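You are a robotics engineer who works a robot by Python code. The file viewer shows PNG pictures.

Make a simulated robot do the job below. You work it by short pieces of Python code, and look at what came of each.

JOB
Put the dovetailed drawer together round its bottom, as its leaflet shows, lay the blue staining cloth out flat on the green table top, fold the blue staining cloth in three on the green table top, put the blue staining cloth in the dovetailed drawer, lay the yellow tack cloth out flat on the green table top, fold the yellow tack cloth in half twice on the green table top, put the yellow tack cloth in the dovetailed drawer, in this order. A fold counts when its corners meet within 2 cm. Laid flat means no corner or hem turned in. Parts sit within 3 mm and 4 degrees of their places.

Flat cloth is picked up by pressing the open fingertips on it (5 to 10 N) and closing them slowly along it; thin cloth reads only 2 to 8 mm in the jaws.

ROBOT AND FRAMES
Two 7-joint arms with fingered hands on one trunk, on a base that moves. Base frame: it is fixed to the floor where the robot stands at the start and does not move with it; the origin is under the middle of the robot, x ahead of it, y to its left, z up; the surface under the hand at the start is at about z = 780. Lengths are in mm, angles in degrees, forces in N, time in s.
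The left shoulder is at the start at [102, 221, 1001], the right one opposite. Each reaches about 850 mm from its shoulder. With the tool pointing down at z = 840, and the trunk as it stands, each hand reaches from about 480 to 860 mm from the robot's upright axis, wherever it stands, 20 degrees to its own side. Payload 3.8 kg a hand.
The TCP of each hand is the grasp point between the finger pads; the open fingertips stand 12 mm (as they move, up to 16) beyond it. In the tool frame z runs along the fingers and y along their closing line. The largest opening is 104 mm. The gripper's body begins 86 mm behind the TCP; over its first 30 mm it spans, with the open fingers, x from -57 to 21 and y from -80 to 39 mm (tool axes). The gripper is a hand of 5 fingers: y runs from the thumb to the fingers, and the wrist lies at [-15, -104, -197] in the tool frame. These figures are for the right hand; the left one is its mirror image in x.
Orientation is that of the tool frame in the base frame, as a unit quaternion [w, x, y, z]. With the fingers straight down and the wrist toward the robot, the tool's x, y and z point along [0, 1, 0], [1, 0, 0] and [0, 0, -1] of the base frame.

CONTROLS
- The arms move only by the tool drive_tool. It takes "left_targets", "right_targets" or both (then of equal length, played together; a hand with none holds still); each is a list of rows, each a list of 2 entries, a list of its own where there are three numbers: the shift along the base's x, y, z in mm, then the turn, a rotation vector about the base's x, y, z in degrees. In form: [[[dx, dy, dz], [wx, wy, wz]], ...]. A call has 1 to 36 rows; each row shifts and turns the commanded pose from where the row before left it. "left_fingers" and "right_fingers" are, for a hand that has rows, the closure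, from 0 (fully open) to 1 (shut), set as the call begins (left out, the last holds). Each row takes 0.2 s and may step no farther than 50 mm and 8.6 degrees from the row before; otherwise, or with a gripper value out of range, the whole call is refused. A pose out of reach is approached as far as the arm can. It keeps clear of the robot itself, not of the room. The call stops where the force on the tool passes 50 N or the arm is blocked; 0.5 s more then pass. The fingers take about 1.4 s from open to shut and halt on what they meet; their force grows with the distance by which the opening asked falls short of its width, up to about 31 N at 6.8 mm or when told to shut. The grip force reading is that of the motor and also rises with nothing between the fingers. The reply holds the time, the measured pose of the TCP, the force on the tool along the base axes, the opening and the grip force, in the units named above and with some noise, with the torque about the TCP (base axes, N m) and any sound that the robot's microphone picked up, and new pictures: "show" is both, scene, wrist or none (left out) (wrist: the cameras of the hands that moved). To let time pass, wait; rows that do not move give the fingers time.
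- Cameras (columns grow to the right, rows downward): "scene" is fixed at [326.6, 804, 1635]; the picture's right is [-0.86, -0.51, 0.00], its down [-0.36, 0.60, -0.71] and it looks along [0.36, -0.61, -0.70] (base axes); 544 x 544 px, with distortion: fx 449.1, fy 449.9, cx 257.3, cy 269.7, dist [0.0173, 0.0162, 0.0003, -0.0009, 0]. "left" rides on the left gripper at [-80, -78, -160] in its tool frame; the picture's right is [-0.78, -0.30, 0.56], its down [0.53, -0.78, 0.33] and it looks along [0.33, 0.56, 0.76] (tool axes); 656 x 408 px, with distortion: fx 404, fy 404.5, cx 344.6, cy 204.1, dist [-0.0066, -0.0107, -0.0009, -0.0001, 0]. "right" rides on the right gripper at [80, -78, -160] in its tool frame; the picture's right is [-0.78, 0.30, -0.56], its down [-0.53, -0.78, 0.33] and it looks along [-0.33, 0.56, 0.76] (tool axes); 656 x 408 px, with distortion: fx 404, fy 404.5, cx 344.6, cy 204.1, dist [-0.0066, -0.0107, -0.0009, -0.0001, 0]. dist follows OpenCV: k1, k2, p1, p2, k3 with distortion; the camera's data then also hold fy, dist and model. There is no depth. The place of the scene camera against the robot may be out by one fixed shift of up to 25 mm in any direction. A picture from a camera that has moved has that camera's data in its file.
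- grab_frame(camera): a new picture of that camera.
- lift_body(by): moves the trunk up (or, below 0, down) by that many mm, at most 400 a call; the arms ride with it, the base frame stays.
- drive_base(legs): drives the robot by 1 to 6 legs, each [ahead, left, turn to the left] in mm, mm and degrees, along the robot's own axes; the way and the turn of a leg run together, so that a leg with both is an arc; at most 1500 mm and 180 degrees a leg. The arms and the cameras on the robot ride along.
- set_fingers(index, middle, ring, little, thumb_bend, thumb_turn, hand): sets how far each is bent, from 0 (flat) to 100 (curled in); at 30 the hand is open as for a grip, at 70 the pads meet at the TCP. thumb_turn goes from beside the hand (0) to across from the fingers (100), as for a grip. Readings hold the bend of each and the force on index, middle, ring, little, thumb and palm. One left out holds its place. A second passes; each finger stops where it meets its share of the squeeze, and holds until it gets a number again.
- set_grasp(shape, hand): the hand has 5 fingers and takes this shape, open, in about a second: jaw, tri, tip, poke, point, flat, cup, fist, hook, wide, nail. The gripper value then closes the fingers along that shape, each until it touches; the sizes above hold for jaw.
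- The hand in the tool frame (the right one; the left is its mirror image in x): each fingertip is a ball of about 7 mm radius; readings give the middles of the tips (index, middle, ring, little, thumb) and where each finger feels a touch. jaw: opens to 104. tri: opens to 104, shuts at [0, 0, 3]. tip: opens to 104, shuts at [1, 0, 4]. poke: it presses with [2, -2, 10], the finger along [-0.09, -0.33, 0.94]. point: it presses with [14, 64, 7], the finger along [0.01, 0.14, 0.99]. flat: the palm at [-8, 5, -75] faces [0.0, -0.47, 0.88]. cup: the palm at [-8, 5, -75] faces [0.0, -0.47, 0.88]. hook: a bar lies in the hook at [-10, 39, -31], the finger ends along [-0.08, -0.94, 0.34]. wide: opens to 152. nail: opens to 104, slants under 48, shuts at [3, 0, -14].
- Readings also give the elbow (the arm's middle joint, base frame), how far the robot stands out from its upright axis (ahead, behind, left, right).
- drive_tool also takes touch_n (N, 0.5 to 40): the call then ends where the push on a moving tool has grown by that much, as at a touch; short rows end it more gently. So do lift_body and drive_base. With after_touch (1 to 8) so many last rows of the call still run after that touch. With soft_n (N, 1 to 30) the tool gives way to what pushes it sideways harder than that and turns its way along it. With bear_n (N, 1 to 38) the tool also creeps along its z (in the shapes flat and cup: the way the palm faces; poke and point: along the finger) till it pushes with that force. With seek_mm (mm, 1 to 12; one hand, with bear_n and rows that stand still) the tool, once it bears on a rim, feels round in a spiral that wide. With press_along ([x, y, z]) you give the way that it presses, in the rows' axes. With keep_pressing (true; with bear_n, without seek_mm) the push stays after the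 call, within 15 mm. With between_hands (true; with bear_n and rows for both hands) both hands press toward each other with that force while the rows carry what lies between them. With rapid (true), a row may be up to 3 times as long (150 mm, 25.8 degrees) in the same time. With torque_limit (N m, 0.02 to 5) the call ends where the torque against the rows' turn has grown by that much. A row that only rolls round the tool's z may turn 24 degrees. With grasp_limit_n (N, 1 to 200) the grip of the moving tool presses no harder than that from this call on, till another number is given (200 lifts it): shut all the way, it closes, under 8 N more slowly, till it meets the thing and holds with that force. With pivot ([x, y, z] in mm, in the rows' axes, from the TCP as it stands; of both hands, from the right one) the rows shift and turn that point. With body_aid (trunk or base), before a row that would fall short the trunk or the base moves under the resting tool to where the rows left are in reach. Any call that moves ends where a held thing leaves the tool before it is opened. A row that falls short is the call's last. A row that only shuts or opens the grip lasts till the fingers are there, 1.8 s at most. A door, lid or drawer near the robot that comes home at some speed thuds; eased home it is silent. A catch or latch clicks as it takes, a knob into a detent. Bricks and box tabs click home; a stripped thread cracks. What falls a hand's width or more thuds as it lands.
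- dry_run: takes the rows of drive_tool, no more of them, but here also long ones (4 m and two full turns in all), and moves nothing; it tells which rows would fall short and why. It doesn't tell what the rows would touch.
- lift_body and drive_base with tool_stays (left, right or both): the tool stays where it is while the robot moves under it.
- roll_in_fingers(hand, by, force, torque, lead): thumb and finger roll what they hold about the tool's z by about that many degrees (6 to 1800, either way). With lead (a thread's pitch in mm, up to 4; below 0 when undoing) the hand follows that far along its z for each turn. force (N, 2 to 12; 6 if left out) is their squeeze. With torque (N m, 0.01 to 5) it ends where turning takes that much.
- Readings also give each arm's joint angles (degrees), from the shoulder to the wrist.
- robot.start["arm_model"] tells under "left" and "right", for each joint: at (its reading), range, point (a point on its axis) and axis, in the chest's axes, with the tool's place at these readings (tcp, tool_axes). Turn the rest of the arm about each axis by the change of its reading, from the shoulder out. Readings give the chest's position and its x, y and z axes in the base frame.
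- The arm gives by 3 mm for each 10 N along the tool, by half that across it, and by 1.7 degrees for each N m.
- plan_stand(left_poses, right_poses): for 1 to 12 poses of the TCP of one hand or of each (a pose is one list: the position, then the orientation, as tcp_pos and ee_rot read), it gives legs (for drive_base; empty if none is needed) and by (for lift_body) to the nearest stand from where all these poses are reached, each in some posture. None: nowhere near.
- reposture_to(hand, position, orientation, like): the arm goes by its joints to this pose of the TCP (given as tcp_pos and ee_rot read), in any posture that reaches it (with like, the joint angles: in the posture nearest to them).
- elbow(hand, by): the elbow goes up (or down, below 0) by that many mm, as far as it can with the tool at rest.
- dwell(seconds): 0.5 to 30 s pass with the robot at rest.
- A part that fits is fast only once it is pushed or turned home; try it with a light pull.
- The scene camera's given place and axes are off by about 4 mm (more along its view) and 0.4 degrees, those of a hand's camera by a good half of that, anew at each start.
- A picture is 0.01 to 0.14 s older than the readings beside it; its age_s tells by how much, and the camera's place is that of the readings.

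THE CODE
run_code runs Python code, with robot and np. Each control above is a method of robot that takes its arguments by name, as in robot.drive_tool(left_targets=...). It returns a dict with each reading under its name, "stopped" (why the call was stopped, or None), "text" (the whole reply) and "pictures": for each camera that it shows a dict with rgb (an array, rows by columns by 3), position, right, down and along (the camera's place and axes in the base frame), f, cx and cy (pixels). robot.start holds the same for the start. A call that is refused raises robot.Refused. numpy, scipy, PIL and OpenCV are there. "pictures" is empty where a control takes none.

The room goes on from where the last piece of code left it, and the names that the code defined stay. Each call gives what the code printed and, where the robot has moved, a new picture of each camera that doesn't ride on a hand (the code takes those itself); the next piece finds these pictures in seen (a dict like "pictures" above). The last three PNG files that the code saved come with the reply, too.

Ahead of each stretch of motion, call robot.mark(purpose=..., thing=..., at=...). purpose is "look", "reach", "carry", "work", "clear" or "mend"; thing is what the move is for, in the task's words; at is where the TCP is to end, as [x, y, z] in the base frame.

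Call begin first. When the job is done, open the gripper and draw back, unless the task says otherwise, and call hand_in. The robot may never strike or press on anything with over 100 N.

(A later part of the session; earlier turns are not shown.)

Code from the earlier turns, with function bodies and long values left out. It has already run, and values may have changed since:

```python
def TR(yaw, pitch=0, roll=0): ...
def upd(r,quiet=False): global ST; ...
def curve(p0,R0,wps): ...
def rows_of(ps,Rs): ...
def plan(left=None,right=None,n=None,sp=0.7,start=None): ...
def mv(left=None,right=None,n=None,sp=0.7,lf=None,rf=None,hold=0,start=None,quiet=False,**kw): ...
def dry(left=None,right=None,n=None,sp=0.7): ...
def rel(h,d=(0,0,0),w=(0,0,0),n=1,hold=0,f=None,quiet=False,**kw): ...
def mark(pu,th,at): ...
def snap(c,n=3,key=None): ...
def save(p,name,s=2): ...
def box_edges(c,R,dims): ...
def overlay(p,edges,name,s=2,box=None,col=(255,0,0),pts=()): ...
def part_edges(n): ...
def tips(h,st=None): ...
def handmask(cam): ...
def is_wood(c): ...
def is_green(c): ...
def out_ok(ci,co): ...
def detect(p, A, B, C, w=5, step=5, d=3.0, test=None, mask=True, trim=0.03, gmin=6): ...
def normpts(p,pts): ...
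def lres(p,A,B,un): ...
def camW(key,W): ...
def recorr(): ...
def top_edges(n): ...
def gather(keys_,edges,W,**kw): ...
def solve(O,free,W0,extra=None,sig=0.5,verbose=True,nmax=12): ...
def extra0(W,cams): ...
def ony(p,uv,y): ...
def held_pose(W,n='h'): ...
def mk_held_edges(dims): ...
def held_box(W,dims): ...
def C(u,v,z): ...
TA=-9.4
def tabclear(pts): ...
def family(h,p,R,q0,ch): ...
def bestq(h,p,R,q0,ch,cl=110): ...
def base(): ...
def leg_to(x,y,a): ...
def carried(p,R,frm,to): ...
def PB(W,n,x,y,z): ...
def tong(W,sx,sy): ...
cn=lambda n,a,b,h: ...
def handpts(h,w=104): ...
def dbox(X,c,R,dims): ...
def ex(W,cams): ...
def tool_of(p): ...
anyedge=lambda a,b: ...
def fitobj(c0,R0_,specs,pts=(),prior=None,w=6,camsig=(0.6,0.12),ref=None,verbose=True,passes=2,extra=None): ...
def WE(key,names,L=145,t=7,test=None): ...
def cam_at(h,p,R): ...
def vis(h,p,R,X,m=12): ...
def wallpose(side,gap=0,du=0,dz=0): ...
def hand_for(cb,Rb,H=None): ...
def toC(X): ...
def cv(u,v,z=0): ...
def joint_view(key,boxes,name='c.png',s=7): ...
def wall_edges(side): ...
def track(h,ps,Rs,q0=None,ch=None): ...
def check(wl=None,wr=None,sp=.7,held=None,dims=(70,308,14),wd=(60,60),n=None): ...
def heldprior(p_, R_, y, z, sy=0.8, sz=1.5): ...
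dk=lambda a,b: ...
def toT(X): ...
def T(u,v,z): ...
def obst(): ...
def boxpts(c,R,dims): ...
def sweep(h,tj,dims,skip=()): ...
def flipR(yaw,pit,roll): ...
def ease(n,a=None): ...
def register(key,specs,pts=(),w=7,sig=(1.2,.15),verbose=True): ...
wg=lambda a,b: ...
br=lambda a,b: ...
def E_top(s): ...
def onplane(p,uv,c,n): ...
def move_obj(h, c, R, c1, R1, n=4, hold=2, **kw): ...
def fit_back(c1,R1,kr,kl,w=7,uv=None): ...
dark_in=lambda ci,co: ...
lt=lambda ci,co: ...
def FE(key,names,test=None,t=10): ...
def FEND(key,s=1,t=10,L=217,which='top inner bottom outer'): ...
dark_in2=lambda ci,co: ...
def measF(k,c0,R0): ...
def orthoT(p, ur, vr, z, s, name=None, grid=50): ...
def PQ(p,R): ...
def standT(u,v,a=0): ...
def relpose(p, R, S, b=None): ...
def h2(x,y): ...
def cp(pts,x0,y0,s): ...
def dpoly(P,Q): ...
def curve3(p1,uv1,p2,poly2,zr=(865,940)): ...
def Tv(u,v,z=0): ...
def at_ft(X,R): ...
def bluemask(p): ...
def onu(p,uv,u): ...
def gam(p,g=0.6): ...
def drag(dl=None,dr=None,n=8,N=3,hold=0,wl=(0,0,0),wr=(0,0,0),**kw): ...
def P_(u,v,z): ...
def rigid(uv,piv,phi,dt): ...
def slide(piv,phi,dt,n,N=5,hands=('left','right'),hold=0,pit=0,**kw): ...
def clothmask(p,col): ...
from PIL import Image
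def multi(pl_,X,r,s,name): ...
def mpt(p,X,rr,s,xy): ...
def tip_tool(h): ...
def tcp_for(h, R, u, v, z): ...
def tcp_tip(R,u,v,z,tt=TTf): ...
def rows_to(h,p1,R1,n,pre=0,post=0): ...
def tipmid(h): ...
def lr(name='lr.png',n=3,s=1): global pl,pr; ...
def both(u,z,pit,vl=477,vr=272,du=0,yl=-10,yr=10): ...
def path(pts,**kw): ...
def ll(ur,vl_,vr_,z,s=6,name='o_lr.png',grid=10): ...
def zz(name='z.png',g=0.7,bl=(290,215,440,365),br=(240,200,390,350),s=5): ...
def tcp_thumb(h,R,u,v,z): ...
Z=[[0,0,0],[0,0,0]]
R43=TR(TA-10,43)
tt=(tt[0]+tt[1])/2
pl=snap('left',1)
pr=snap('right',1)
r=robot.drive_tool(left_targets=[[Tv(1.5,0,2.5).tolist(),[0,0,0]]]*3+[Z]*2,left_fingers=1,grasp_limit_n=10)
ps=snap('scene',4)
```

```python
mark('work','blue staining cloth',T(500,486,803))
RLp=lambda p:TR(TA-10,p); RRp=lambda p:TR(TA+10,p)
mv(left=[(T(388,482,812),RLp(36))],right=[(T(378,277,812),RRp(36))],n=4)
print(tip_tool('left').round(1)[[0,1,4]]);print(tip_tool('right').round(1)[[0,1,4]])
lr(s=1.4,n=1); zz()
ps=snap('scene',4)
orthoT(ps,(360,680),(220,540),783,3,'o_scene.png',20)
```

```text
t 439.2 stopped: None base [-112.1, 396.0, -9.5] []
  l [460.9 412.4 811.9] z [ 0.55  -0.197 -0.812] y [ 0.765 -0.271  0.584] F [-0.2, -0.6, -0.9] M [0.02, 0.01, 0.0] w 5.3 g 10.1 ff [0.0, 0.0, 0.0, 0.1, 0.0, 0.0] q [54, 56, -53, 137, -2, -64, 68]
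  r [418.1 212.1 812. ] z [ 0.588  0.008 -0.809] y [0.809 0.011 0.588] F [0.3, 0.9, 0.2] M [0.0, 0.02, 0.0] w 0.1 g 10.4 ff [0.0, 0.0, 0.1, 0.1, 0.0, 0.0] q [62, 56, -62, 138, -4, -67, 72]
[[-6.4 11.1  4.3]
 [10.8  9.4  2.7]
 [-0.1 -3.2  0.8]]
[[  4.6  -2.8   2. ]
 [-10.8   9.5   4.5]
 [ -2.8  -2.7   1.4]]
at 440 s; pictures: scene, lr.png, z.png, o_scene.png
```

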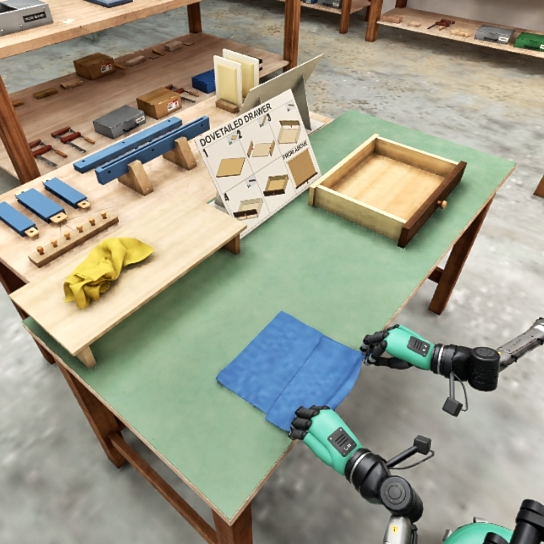

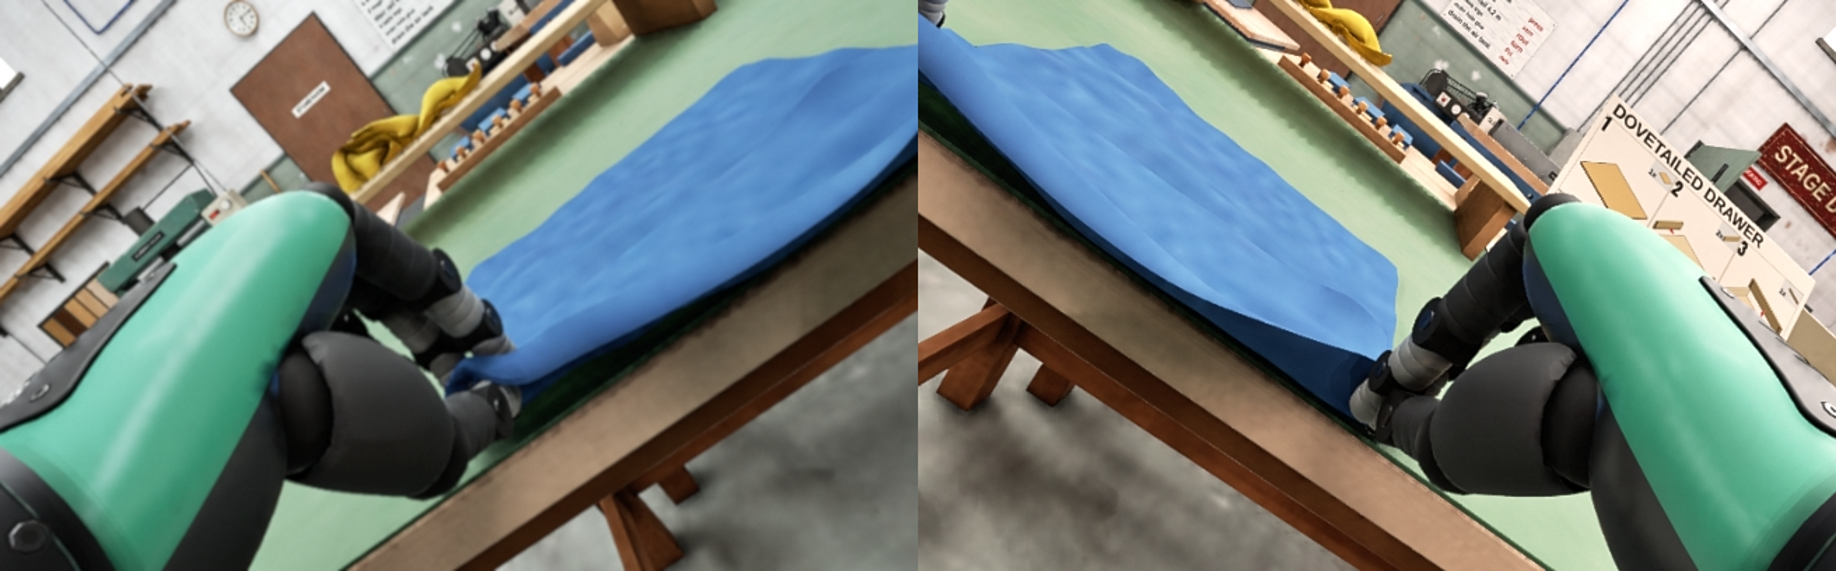

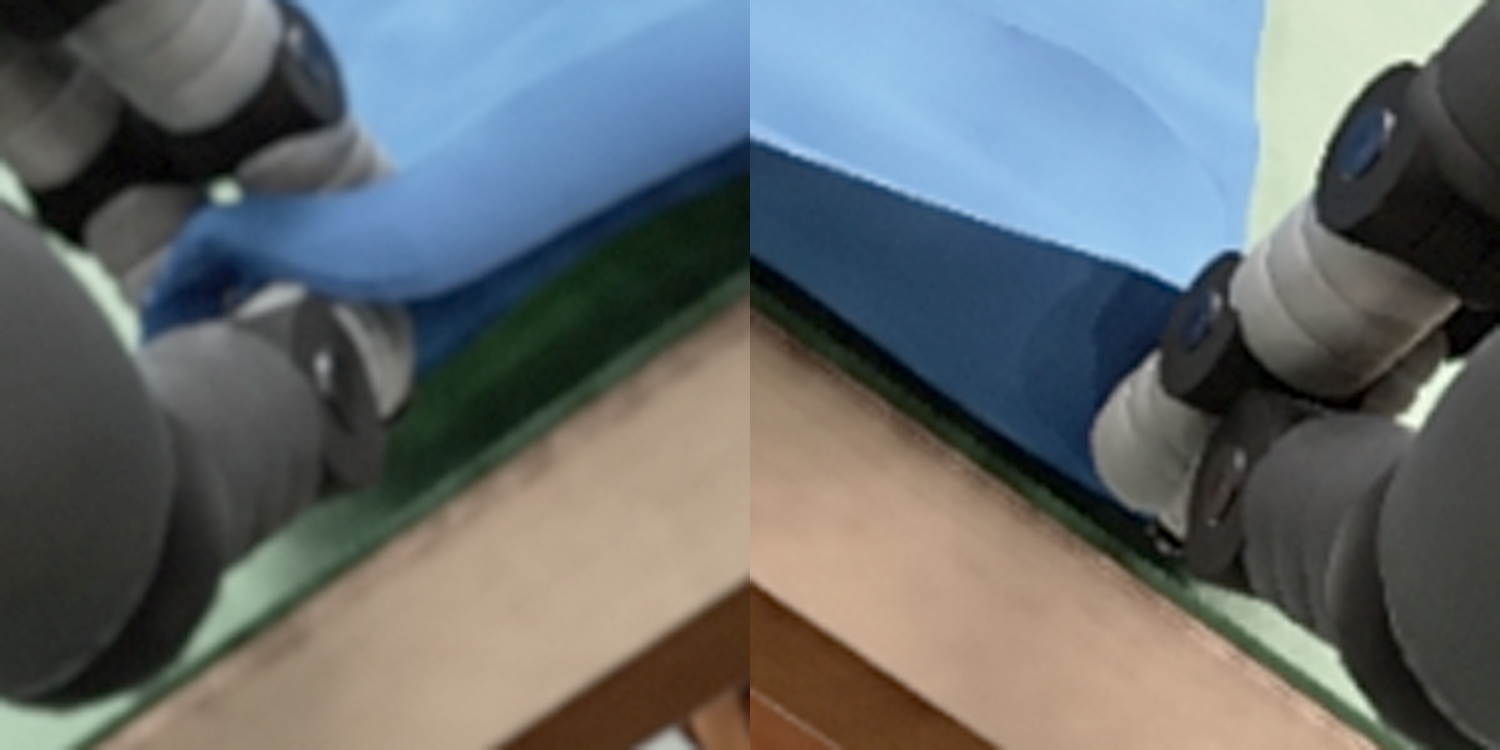

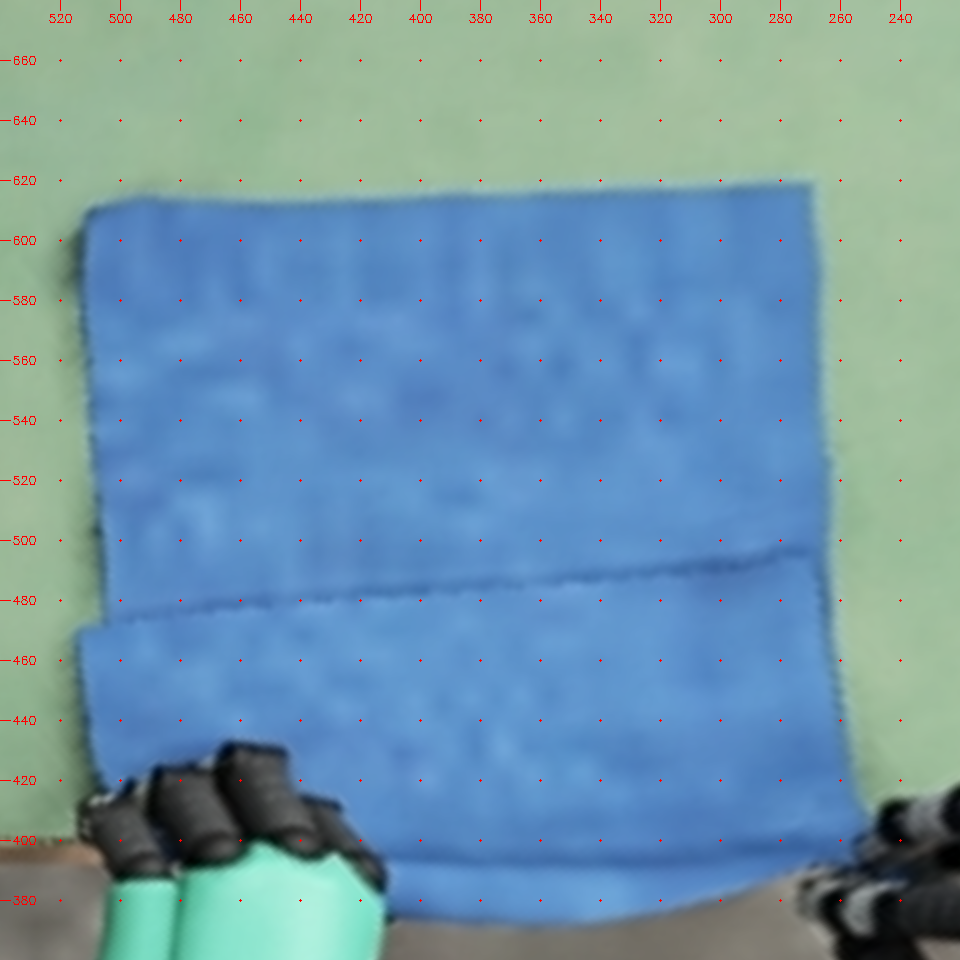

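```python
PL=[(368,836,22),(353,857,11),(372,870,5),(402,872,0),(442,850,-4),(468,827,-7)]
PR=[(357,840,22),(343,866,11),(366,881,5),(402,885,0),(452,857,-4),(484,829,-7)]
wl=[(T(u,483+2*k/5,z),RLp(p)) for k,(u,z,p) in enumerate(PL)]; wr=[(T(u,276+2*k/5,z),RRp(p)) for k,(u,z,p) in enumerate(PR)]
mv(left=wl,right=wr,n=14)
lr(s=1.4,n=1)
ps=snap('scene',4)
orthoT(ps,(360,680),(220,540),783,3,'o_scene.png',20)
ll((380,600),(340,560),(200,420),782.5,3.2,grid=20)
```

```text
t 443.7 stopped: None base [-112.0, 396.0, -9.5] []
  l [543.3 400.4 826.5] z [-0.111  0.043 -0.993] y [ 0.937 -0.327 -0.12 ] F [1.2, -0.6, -0.8] M [-0.02, 0.0, -0.03] w 5.2 g 9.9 ff [0.0, 0.0, 0.0, 0.1, 0.1, 0.1] q [85, 32, -51, 93, 50, -91, 36]
  r [523.3 194.9 828.6] z [-0.114 -0.002 -0.993] y [ 0.993  0.013 -0.114] F [0.5, -0.6, 0.3] M [0.02, -0.03, 0.01] w 0.1 g 9.6 ff [0.0, 0.0, 0.1, 0.1, 0.0, 0.0] q [90, 28, -57, 87, 52, -88, 36]
at 445 s; pictures: scene, _a.png, _b.png, o_lr.png
```

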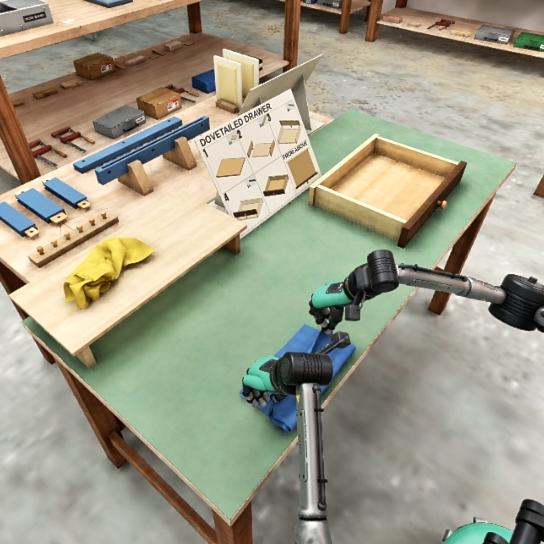

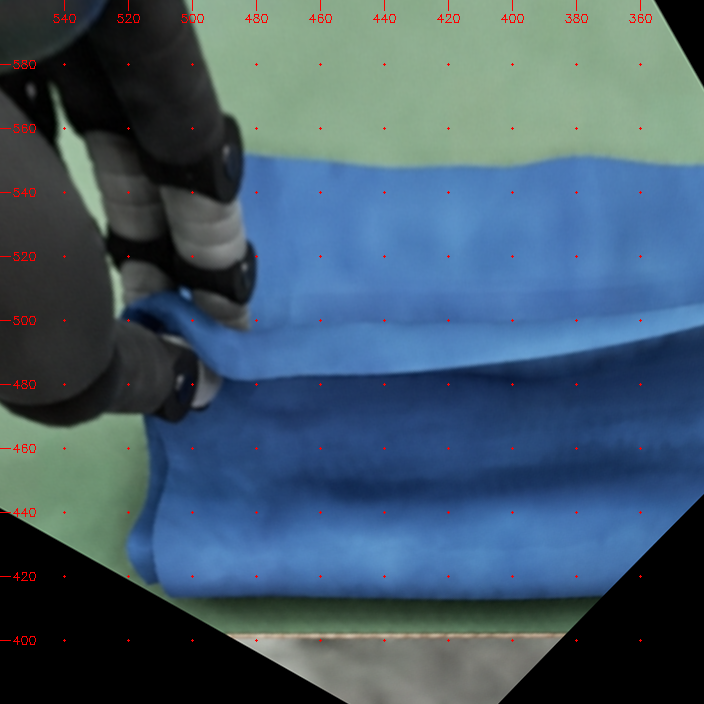

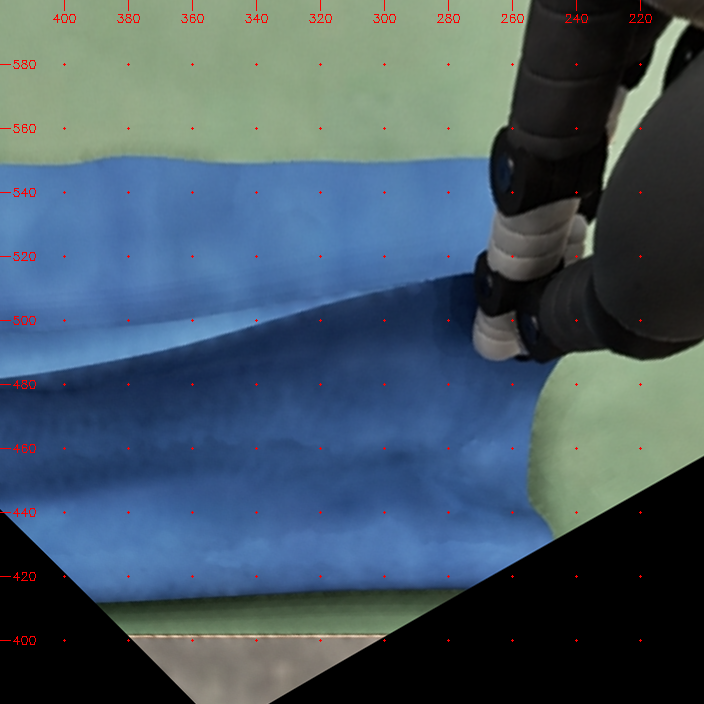

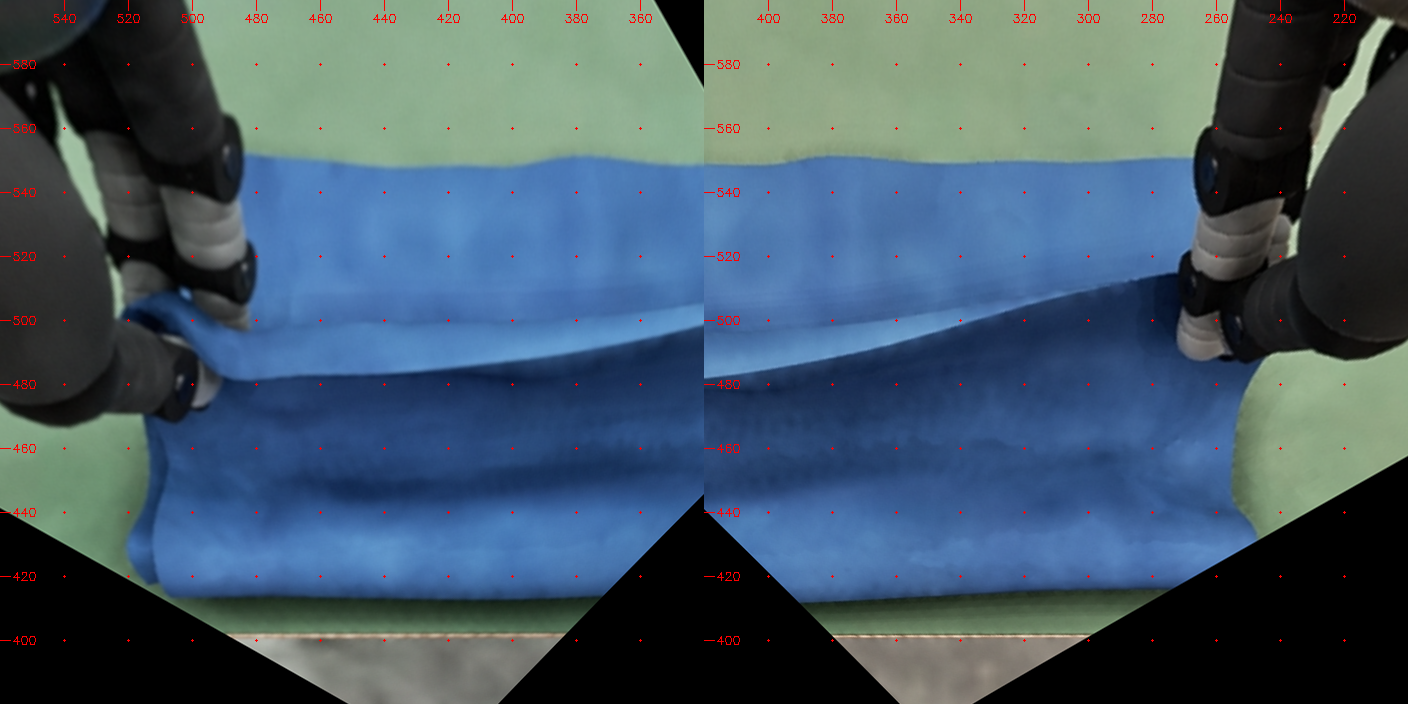

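```python
def ll(ur,vl_,vr_,z,s=6,name='o_lr.png',grid=10):
    import os
    orthoT(pl,ur,vl_,z,s,name,grid); a=np.array(Image.open(name)); orthoT(pr,ur,vr_,z,s,name,grid); b=np.array(Image.open(name))
    Image.fromarray(np.hstack([a,b])).save(name)
orthoT(ps,(380,600),(220,540),782.5,3.5,'o_scene.png',20)
lr(s=1.4,n=2)
```

```text
at 445 s; pictures: o_scene.png, lr.png
```

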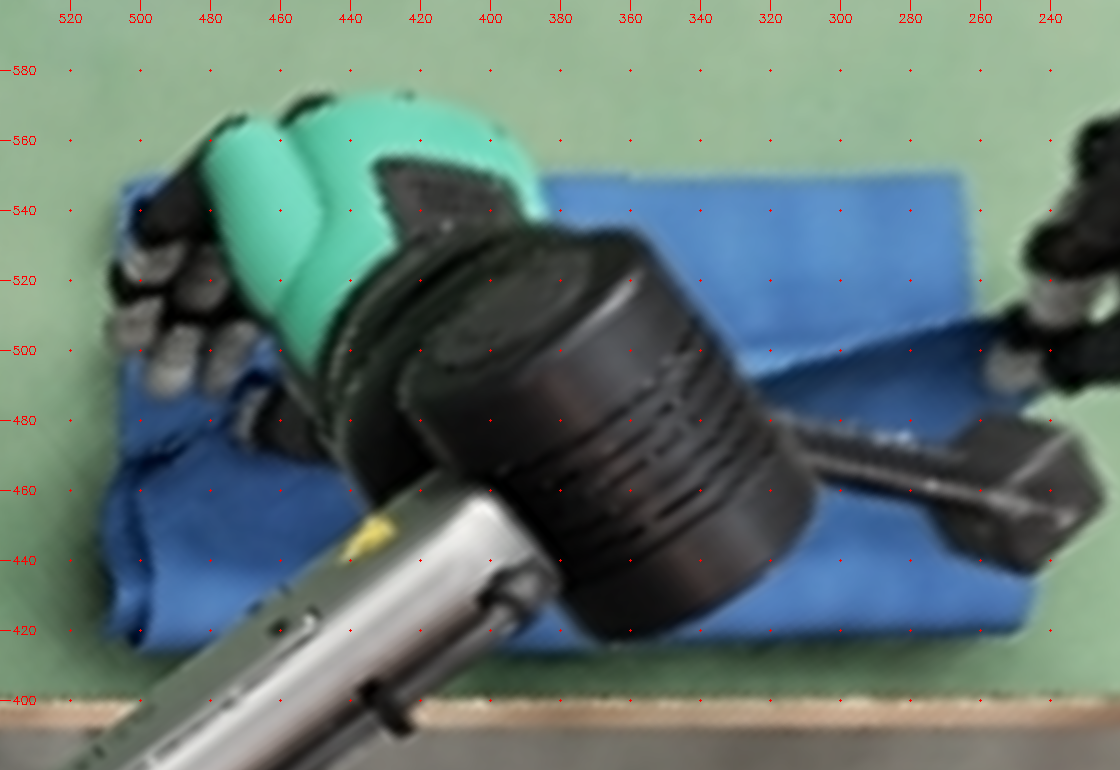

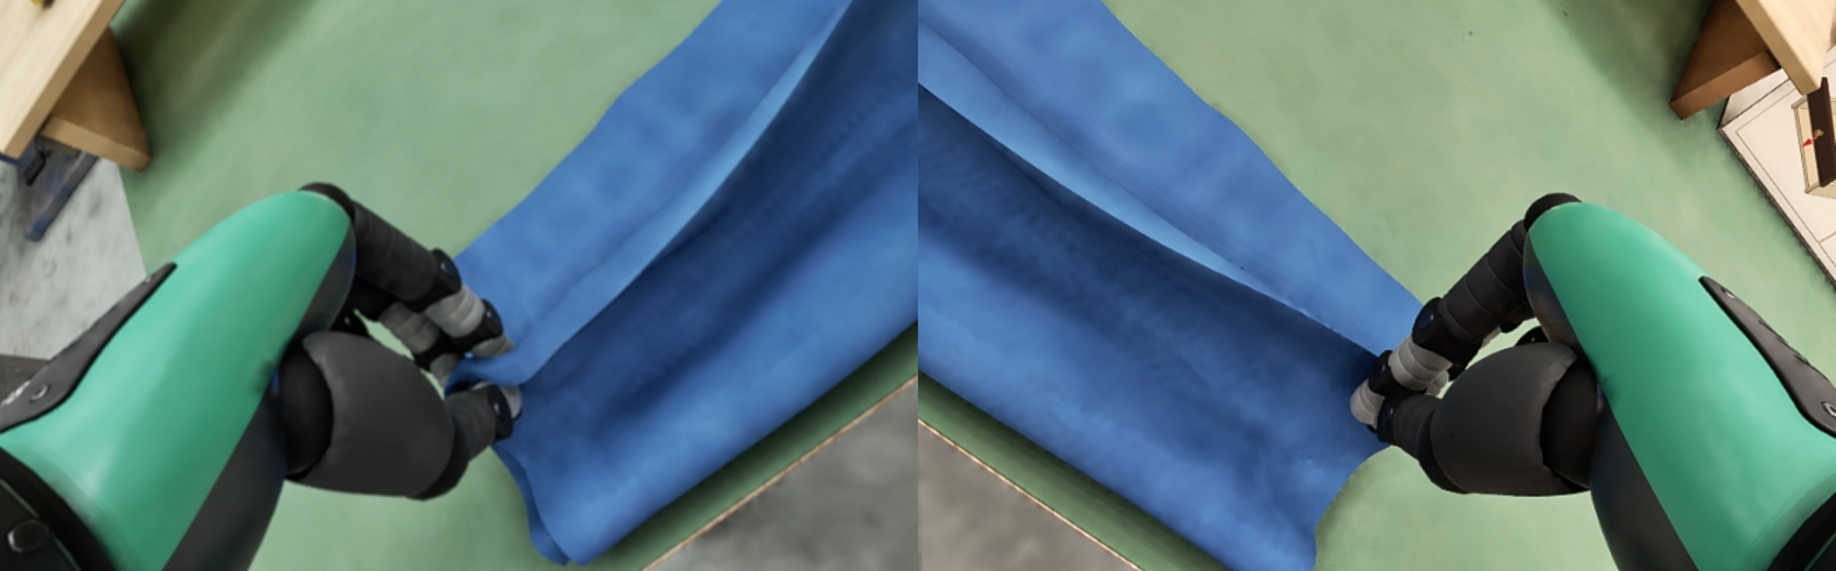

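```python
mv(left=[(T(492,486,812),RLp(-9)),(T(508,487,803),RLp(-10))],right=[(T(510,282,813),RRp(-9)),(T(526,283.5,803),RRp(-10))],n=5)
lr(s=1.4,n=1)
ps=snap('scene',3)
orthoT(ps,(380,600),(220,540),782.5,3.5,'o_scene.png',20)
ll((380,600),(340,560),(200,420),784,3.2,grid=20)
```

```text
t 446.6 stopped: None base [-112.1, 396.0, -9.5] []
  l [580.4 398.5 803.4] z [-0.162  0.054 -0.985] y [ 0.928 -0.331 -0.171] F [0.2, 0.0, -0.3] M [0.0, 0.01, -0.01] w 5.2 g 10.0 ff [0.0, 0.0, 0.0, 0.0, 0.0, 0.0] q [87, 26, -52, 78, 50, -87, 28]
  r [564.5 192.7 804.1] z [-0.183 -0.006 -0.983] y [ 0.983  0.005 -0.183] F [1.0, 0.0, 0.8] M [0.01, 0.0, -0.04] w 0.1 g 10.0 ff [0.0, 0.0, 0.0, 0.0, 0.0, 0.0] q [92, 20, -58, 69, 52, -84, 29]
at 449 s; pictures: scene, lr.png, o_scene.png, o_lr.png
```

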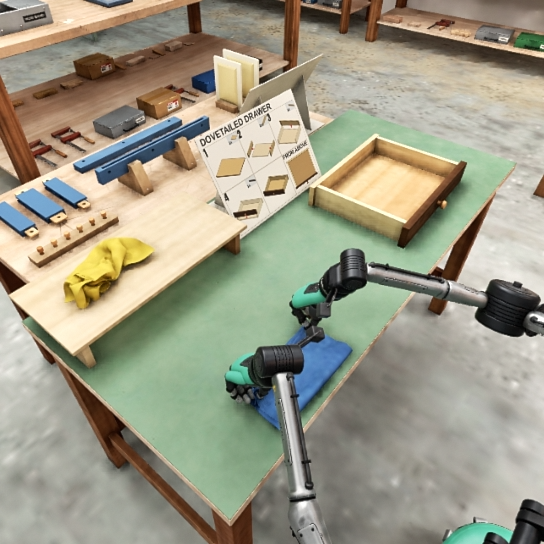

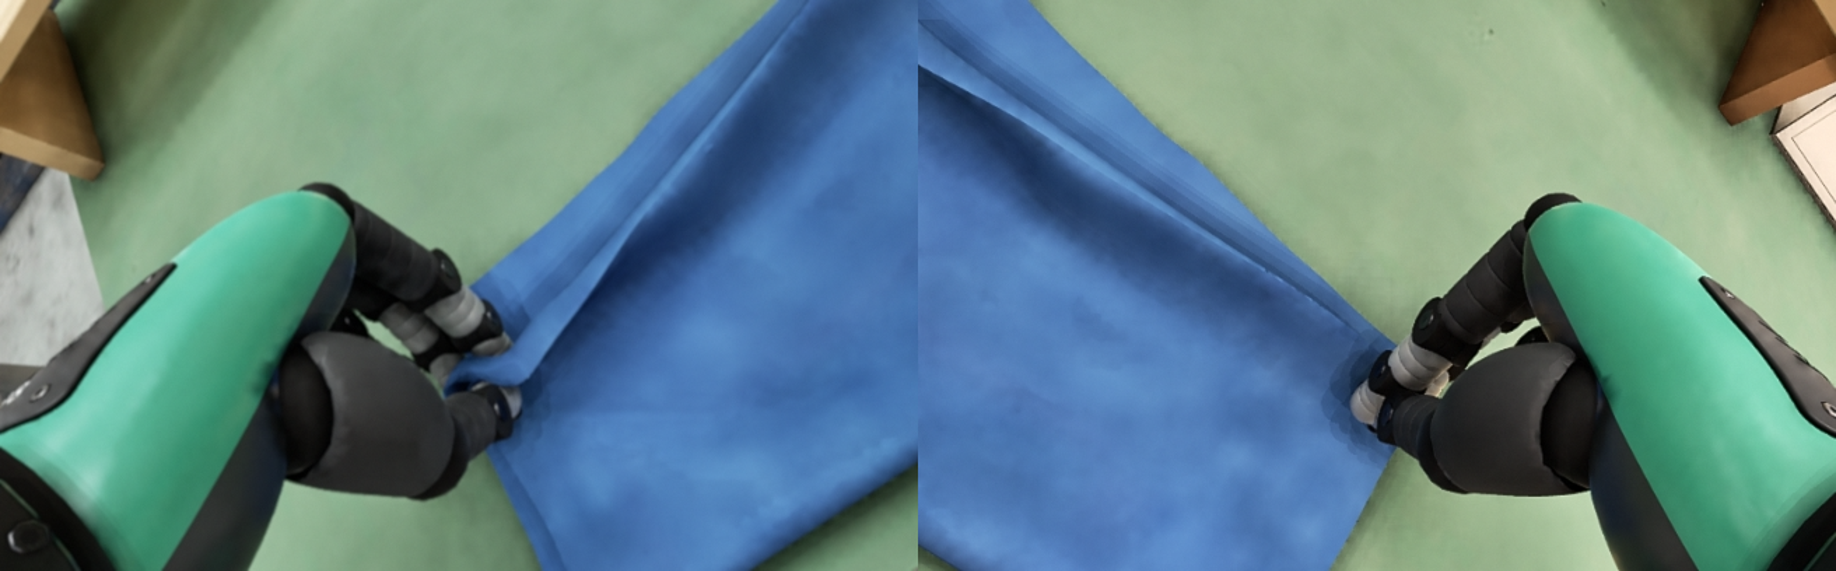

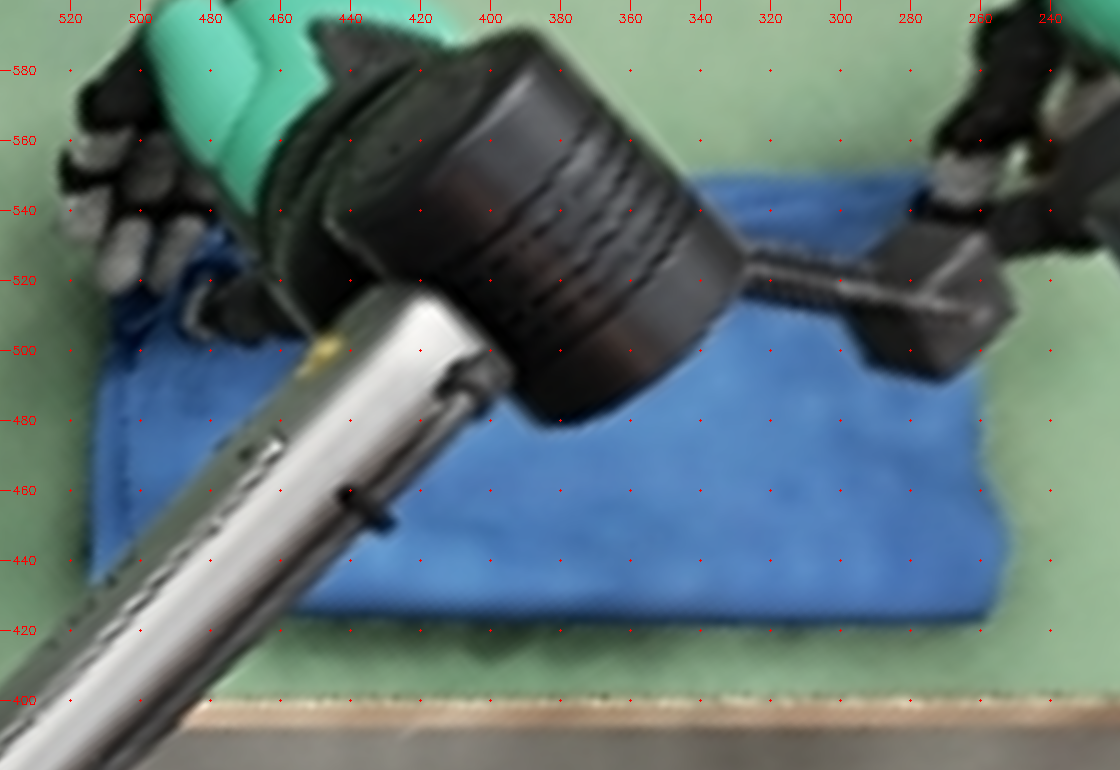

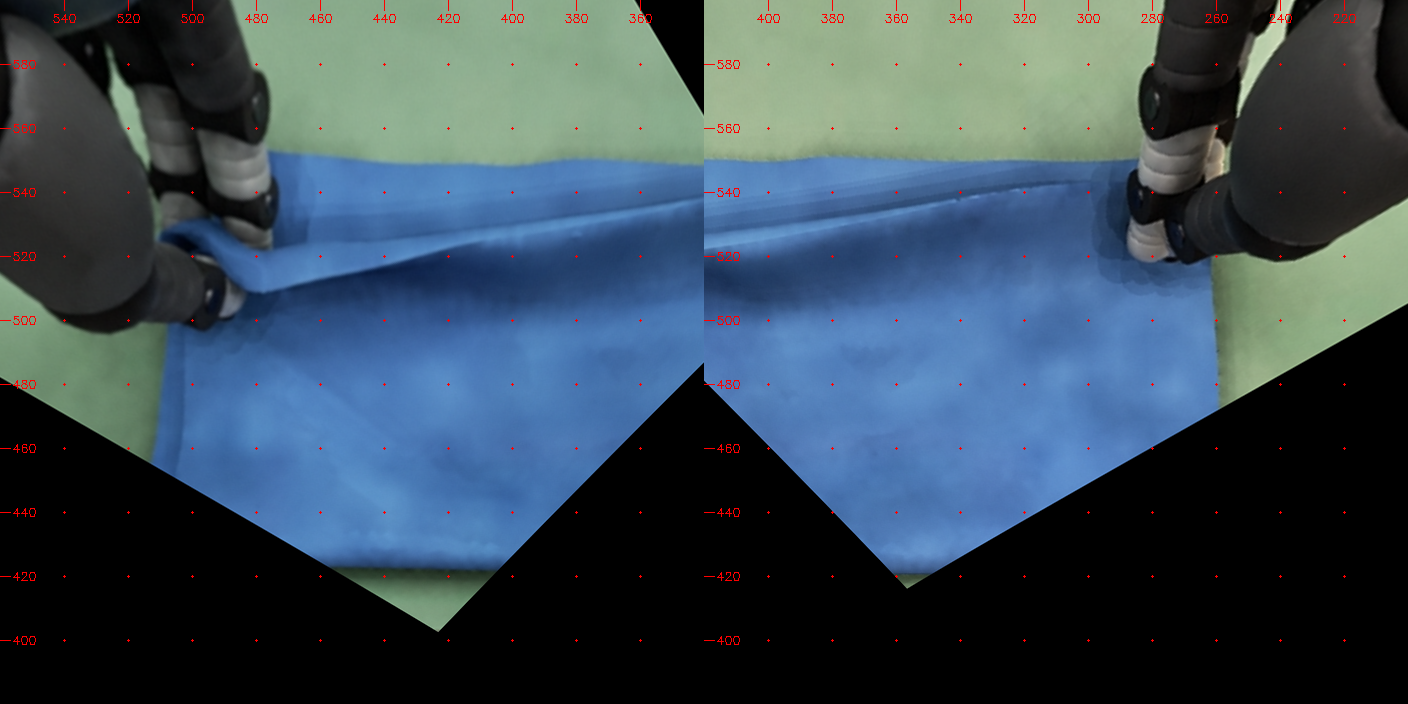

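```python
wl=[(T(520,486,804.5),RLp(-3)),(T(537,485,805.5),RLp(5)),(T(556,484,806),RLp(10))]
wr=[(T(537,283,805),RRp(-3)),(T(548,283,806),RRp(5)),(T(559,284,807),RRp(10))]
mv(left=wl,right=wr,n=7,lf=0.68,rf=0.68)
print(toT(tips('left')).round(1)[[0,1,4]]); print(toT(tips('right')).round(1)[[0,1,4]])
lr(s=1.4,n=1)
ps=snap('scene',3)
orthoT(ps,(380,600),(220,540),784,3.5,'o_scene.png',20)
ll((380,600),(340,560),(200,420),784,3.2,grid=20)
```

```text
t 452.2 stopped: None base [-112.0, 396.0, -9.5] []
  l [626.1 386.7 805.7] z [ 0.164 -0.055 -0.985] y [ 0.929 -0.327  0.173] F [-0.7, -0.1, 0.2] M [0.03, -0.05, 0.01] w 33.7 g 0.0 ff [0.0, 0.0, 0.0, 0.1, 0.0, 0.0] q [81, 30, -52, 85, 37, -69, 33]
  r [597.5 190.2 805.8] z [ 0.176  0.003 -0.984] y [0.984 0.014 0.176] F [-0.3, 0.1, -0.1] M [0.01, 0.01, 0.01] w 33.2 g 0.0 ff [0.0, 0.1, 0.0, 0.0, 0.0, 0.1] q [85, 27, -58, 82, 38, -67, 37]
[[577.6 473.3 805.9]
 [579.9 490.5 805.9]
 [530.8 488.  798.6]]
[[581.1 295.5 806.1]
 [583.6 278.7 805.7]
 [535.4 281.3 798.4]]
at 452 s; pictures: scene, lr.png, o_scene.png, o_lr.png
```

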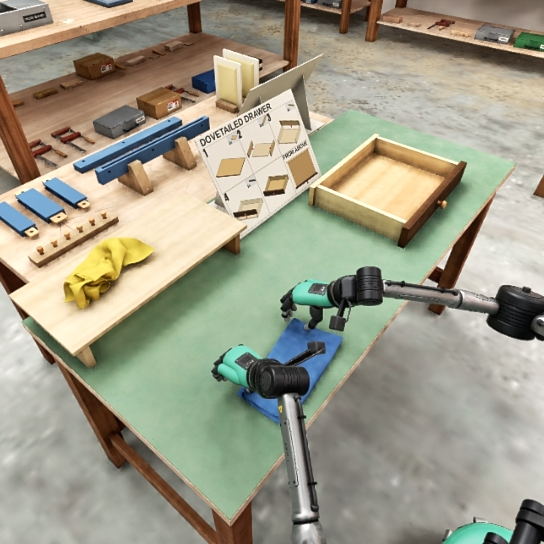

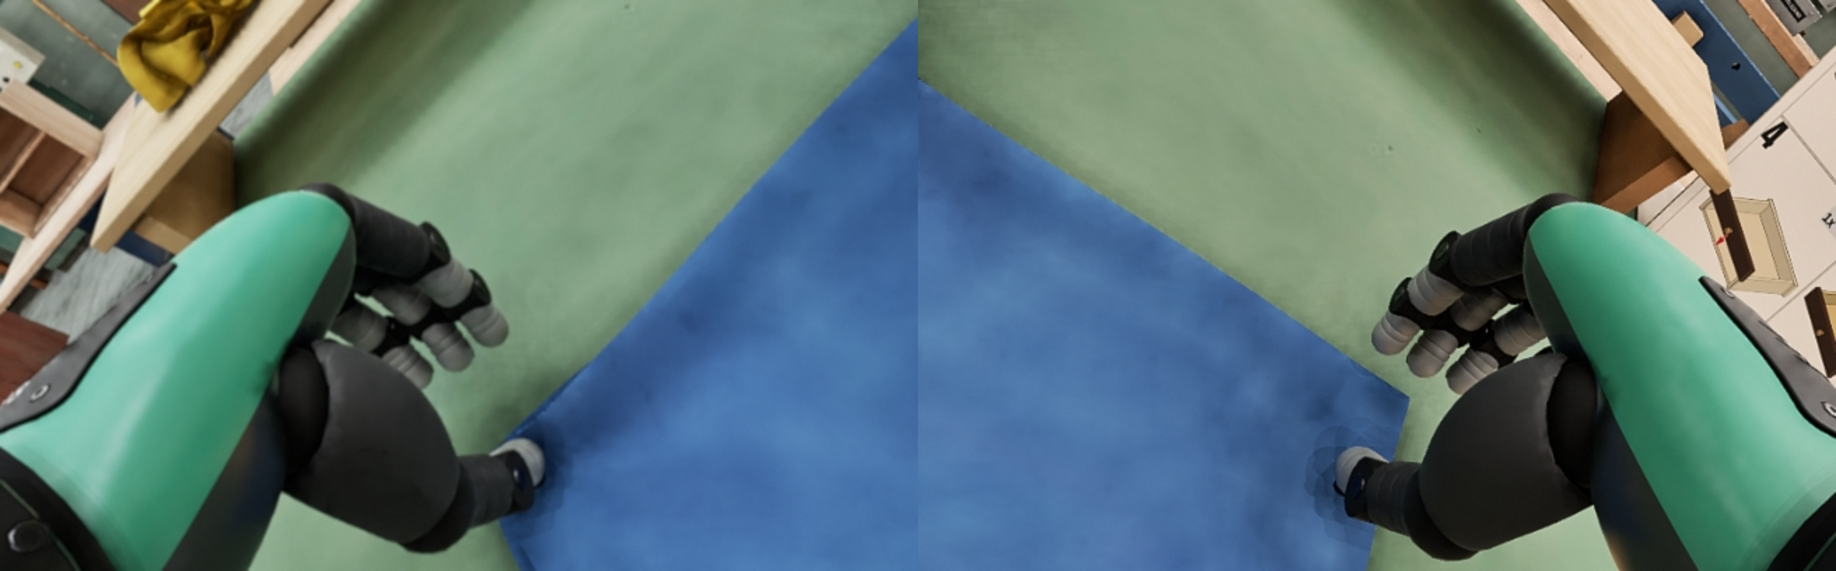

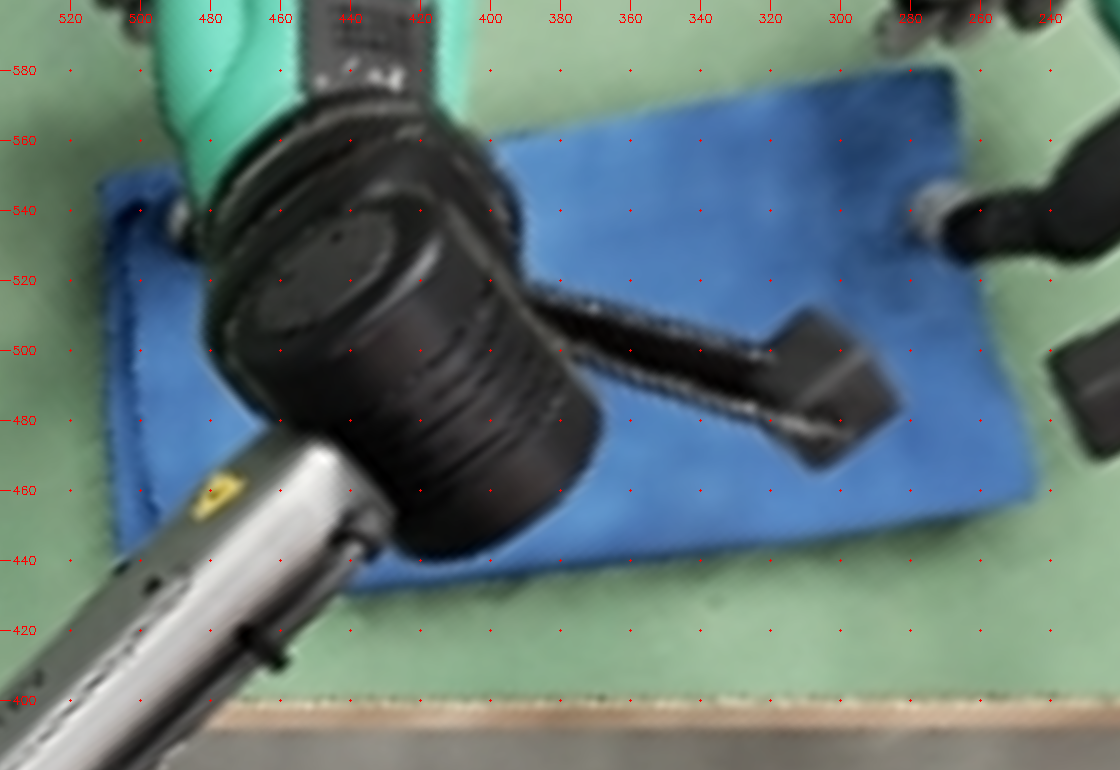

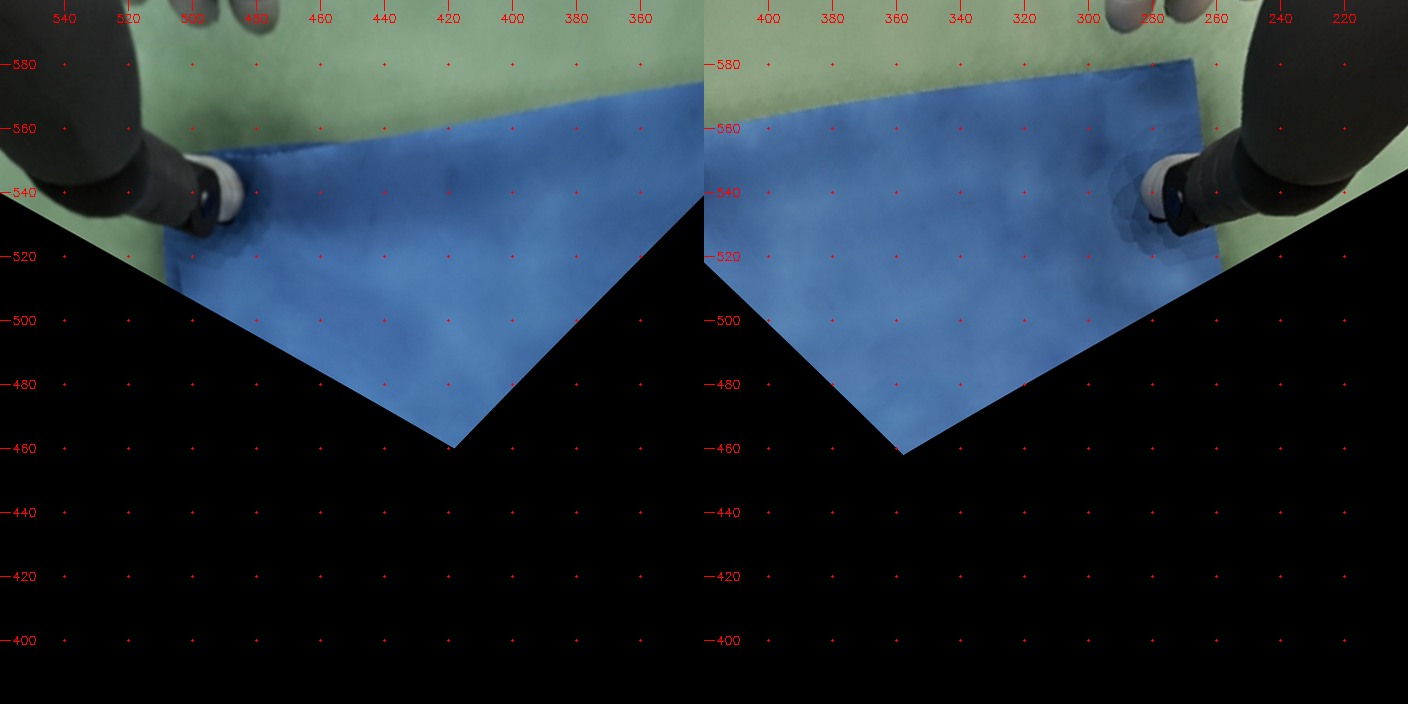

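```python
mark('clear','blue staining cloth',T(400,480,850))
wl=[(T(554,484,830),RLp(12)),(T(500,484,862),RLp(22)),(T(440,482,862),RLp(36)),(T(402,480,850),RLp(45))]
wr=[(T(557,282,830),RRp(12)),(T(505,272,862),RRp(22)),(T(445,266,862),RRp(36)),(T(408,264,850),RRp(45))]
mv(left=wl,right=wr,n=8)
lr(s=1.4,n=2)
ps=snap('scene',6)
orthoT(ps,(380,620),(220,540),786,3.5,'o_scene.png',20)
multi([ps],T(490,500,785),[45],900,'m.png')
```

```text
t 454.2 stopped: None base [-112.0, 396.0, -9.5] []
  l [475.3 408.9 850.6] z [ 0.669 -0.242 -0.703] y [ 0.664 -0.232  0.711] F [0.7, 0.2, 0.9] M [0.0, 0.0, 0.0] w 33.7 g 0.0 ff [0.1, 0.0, 0.1, 0.0, 0.0, 0.0] q [50, 55, -48, 137, -11, -60, 70]
  r [445.6 192.3 850.2] z [ 0.708  0.011 -0.706] y [0.706 0.005 0.708] F [0.0, 0.3, 0.2] M [-0.01, -0.03, -0.02] w 33.2 g 0.0 ff [0.0, 0.0, 0.0, 0.0, 0.0, 0.0] q [58, 56, -55, 135, -10, -60, 73]
at 454 s; pictures: scene, lr.png, o_scene.png, m.png
```

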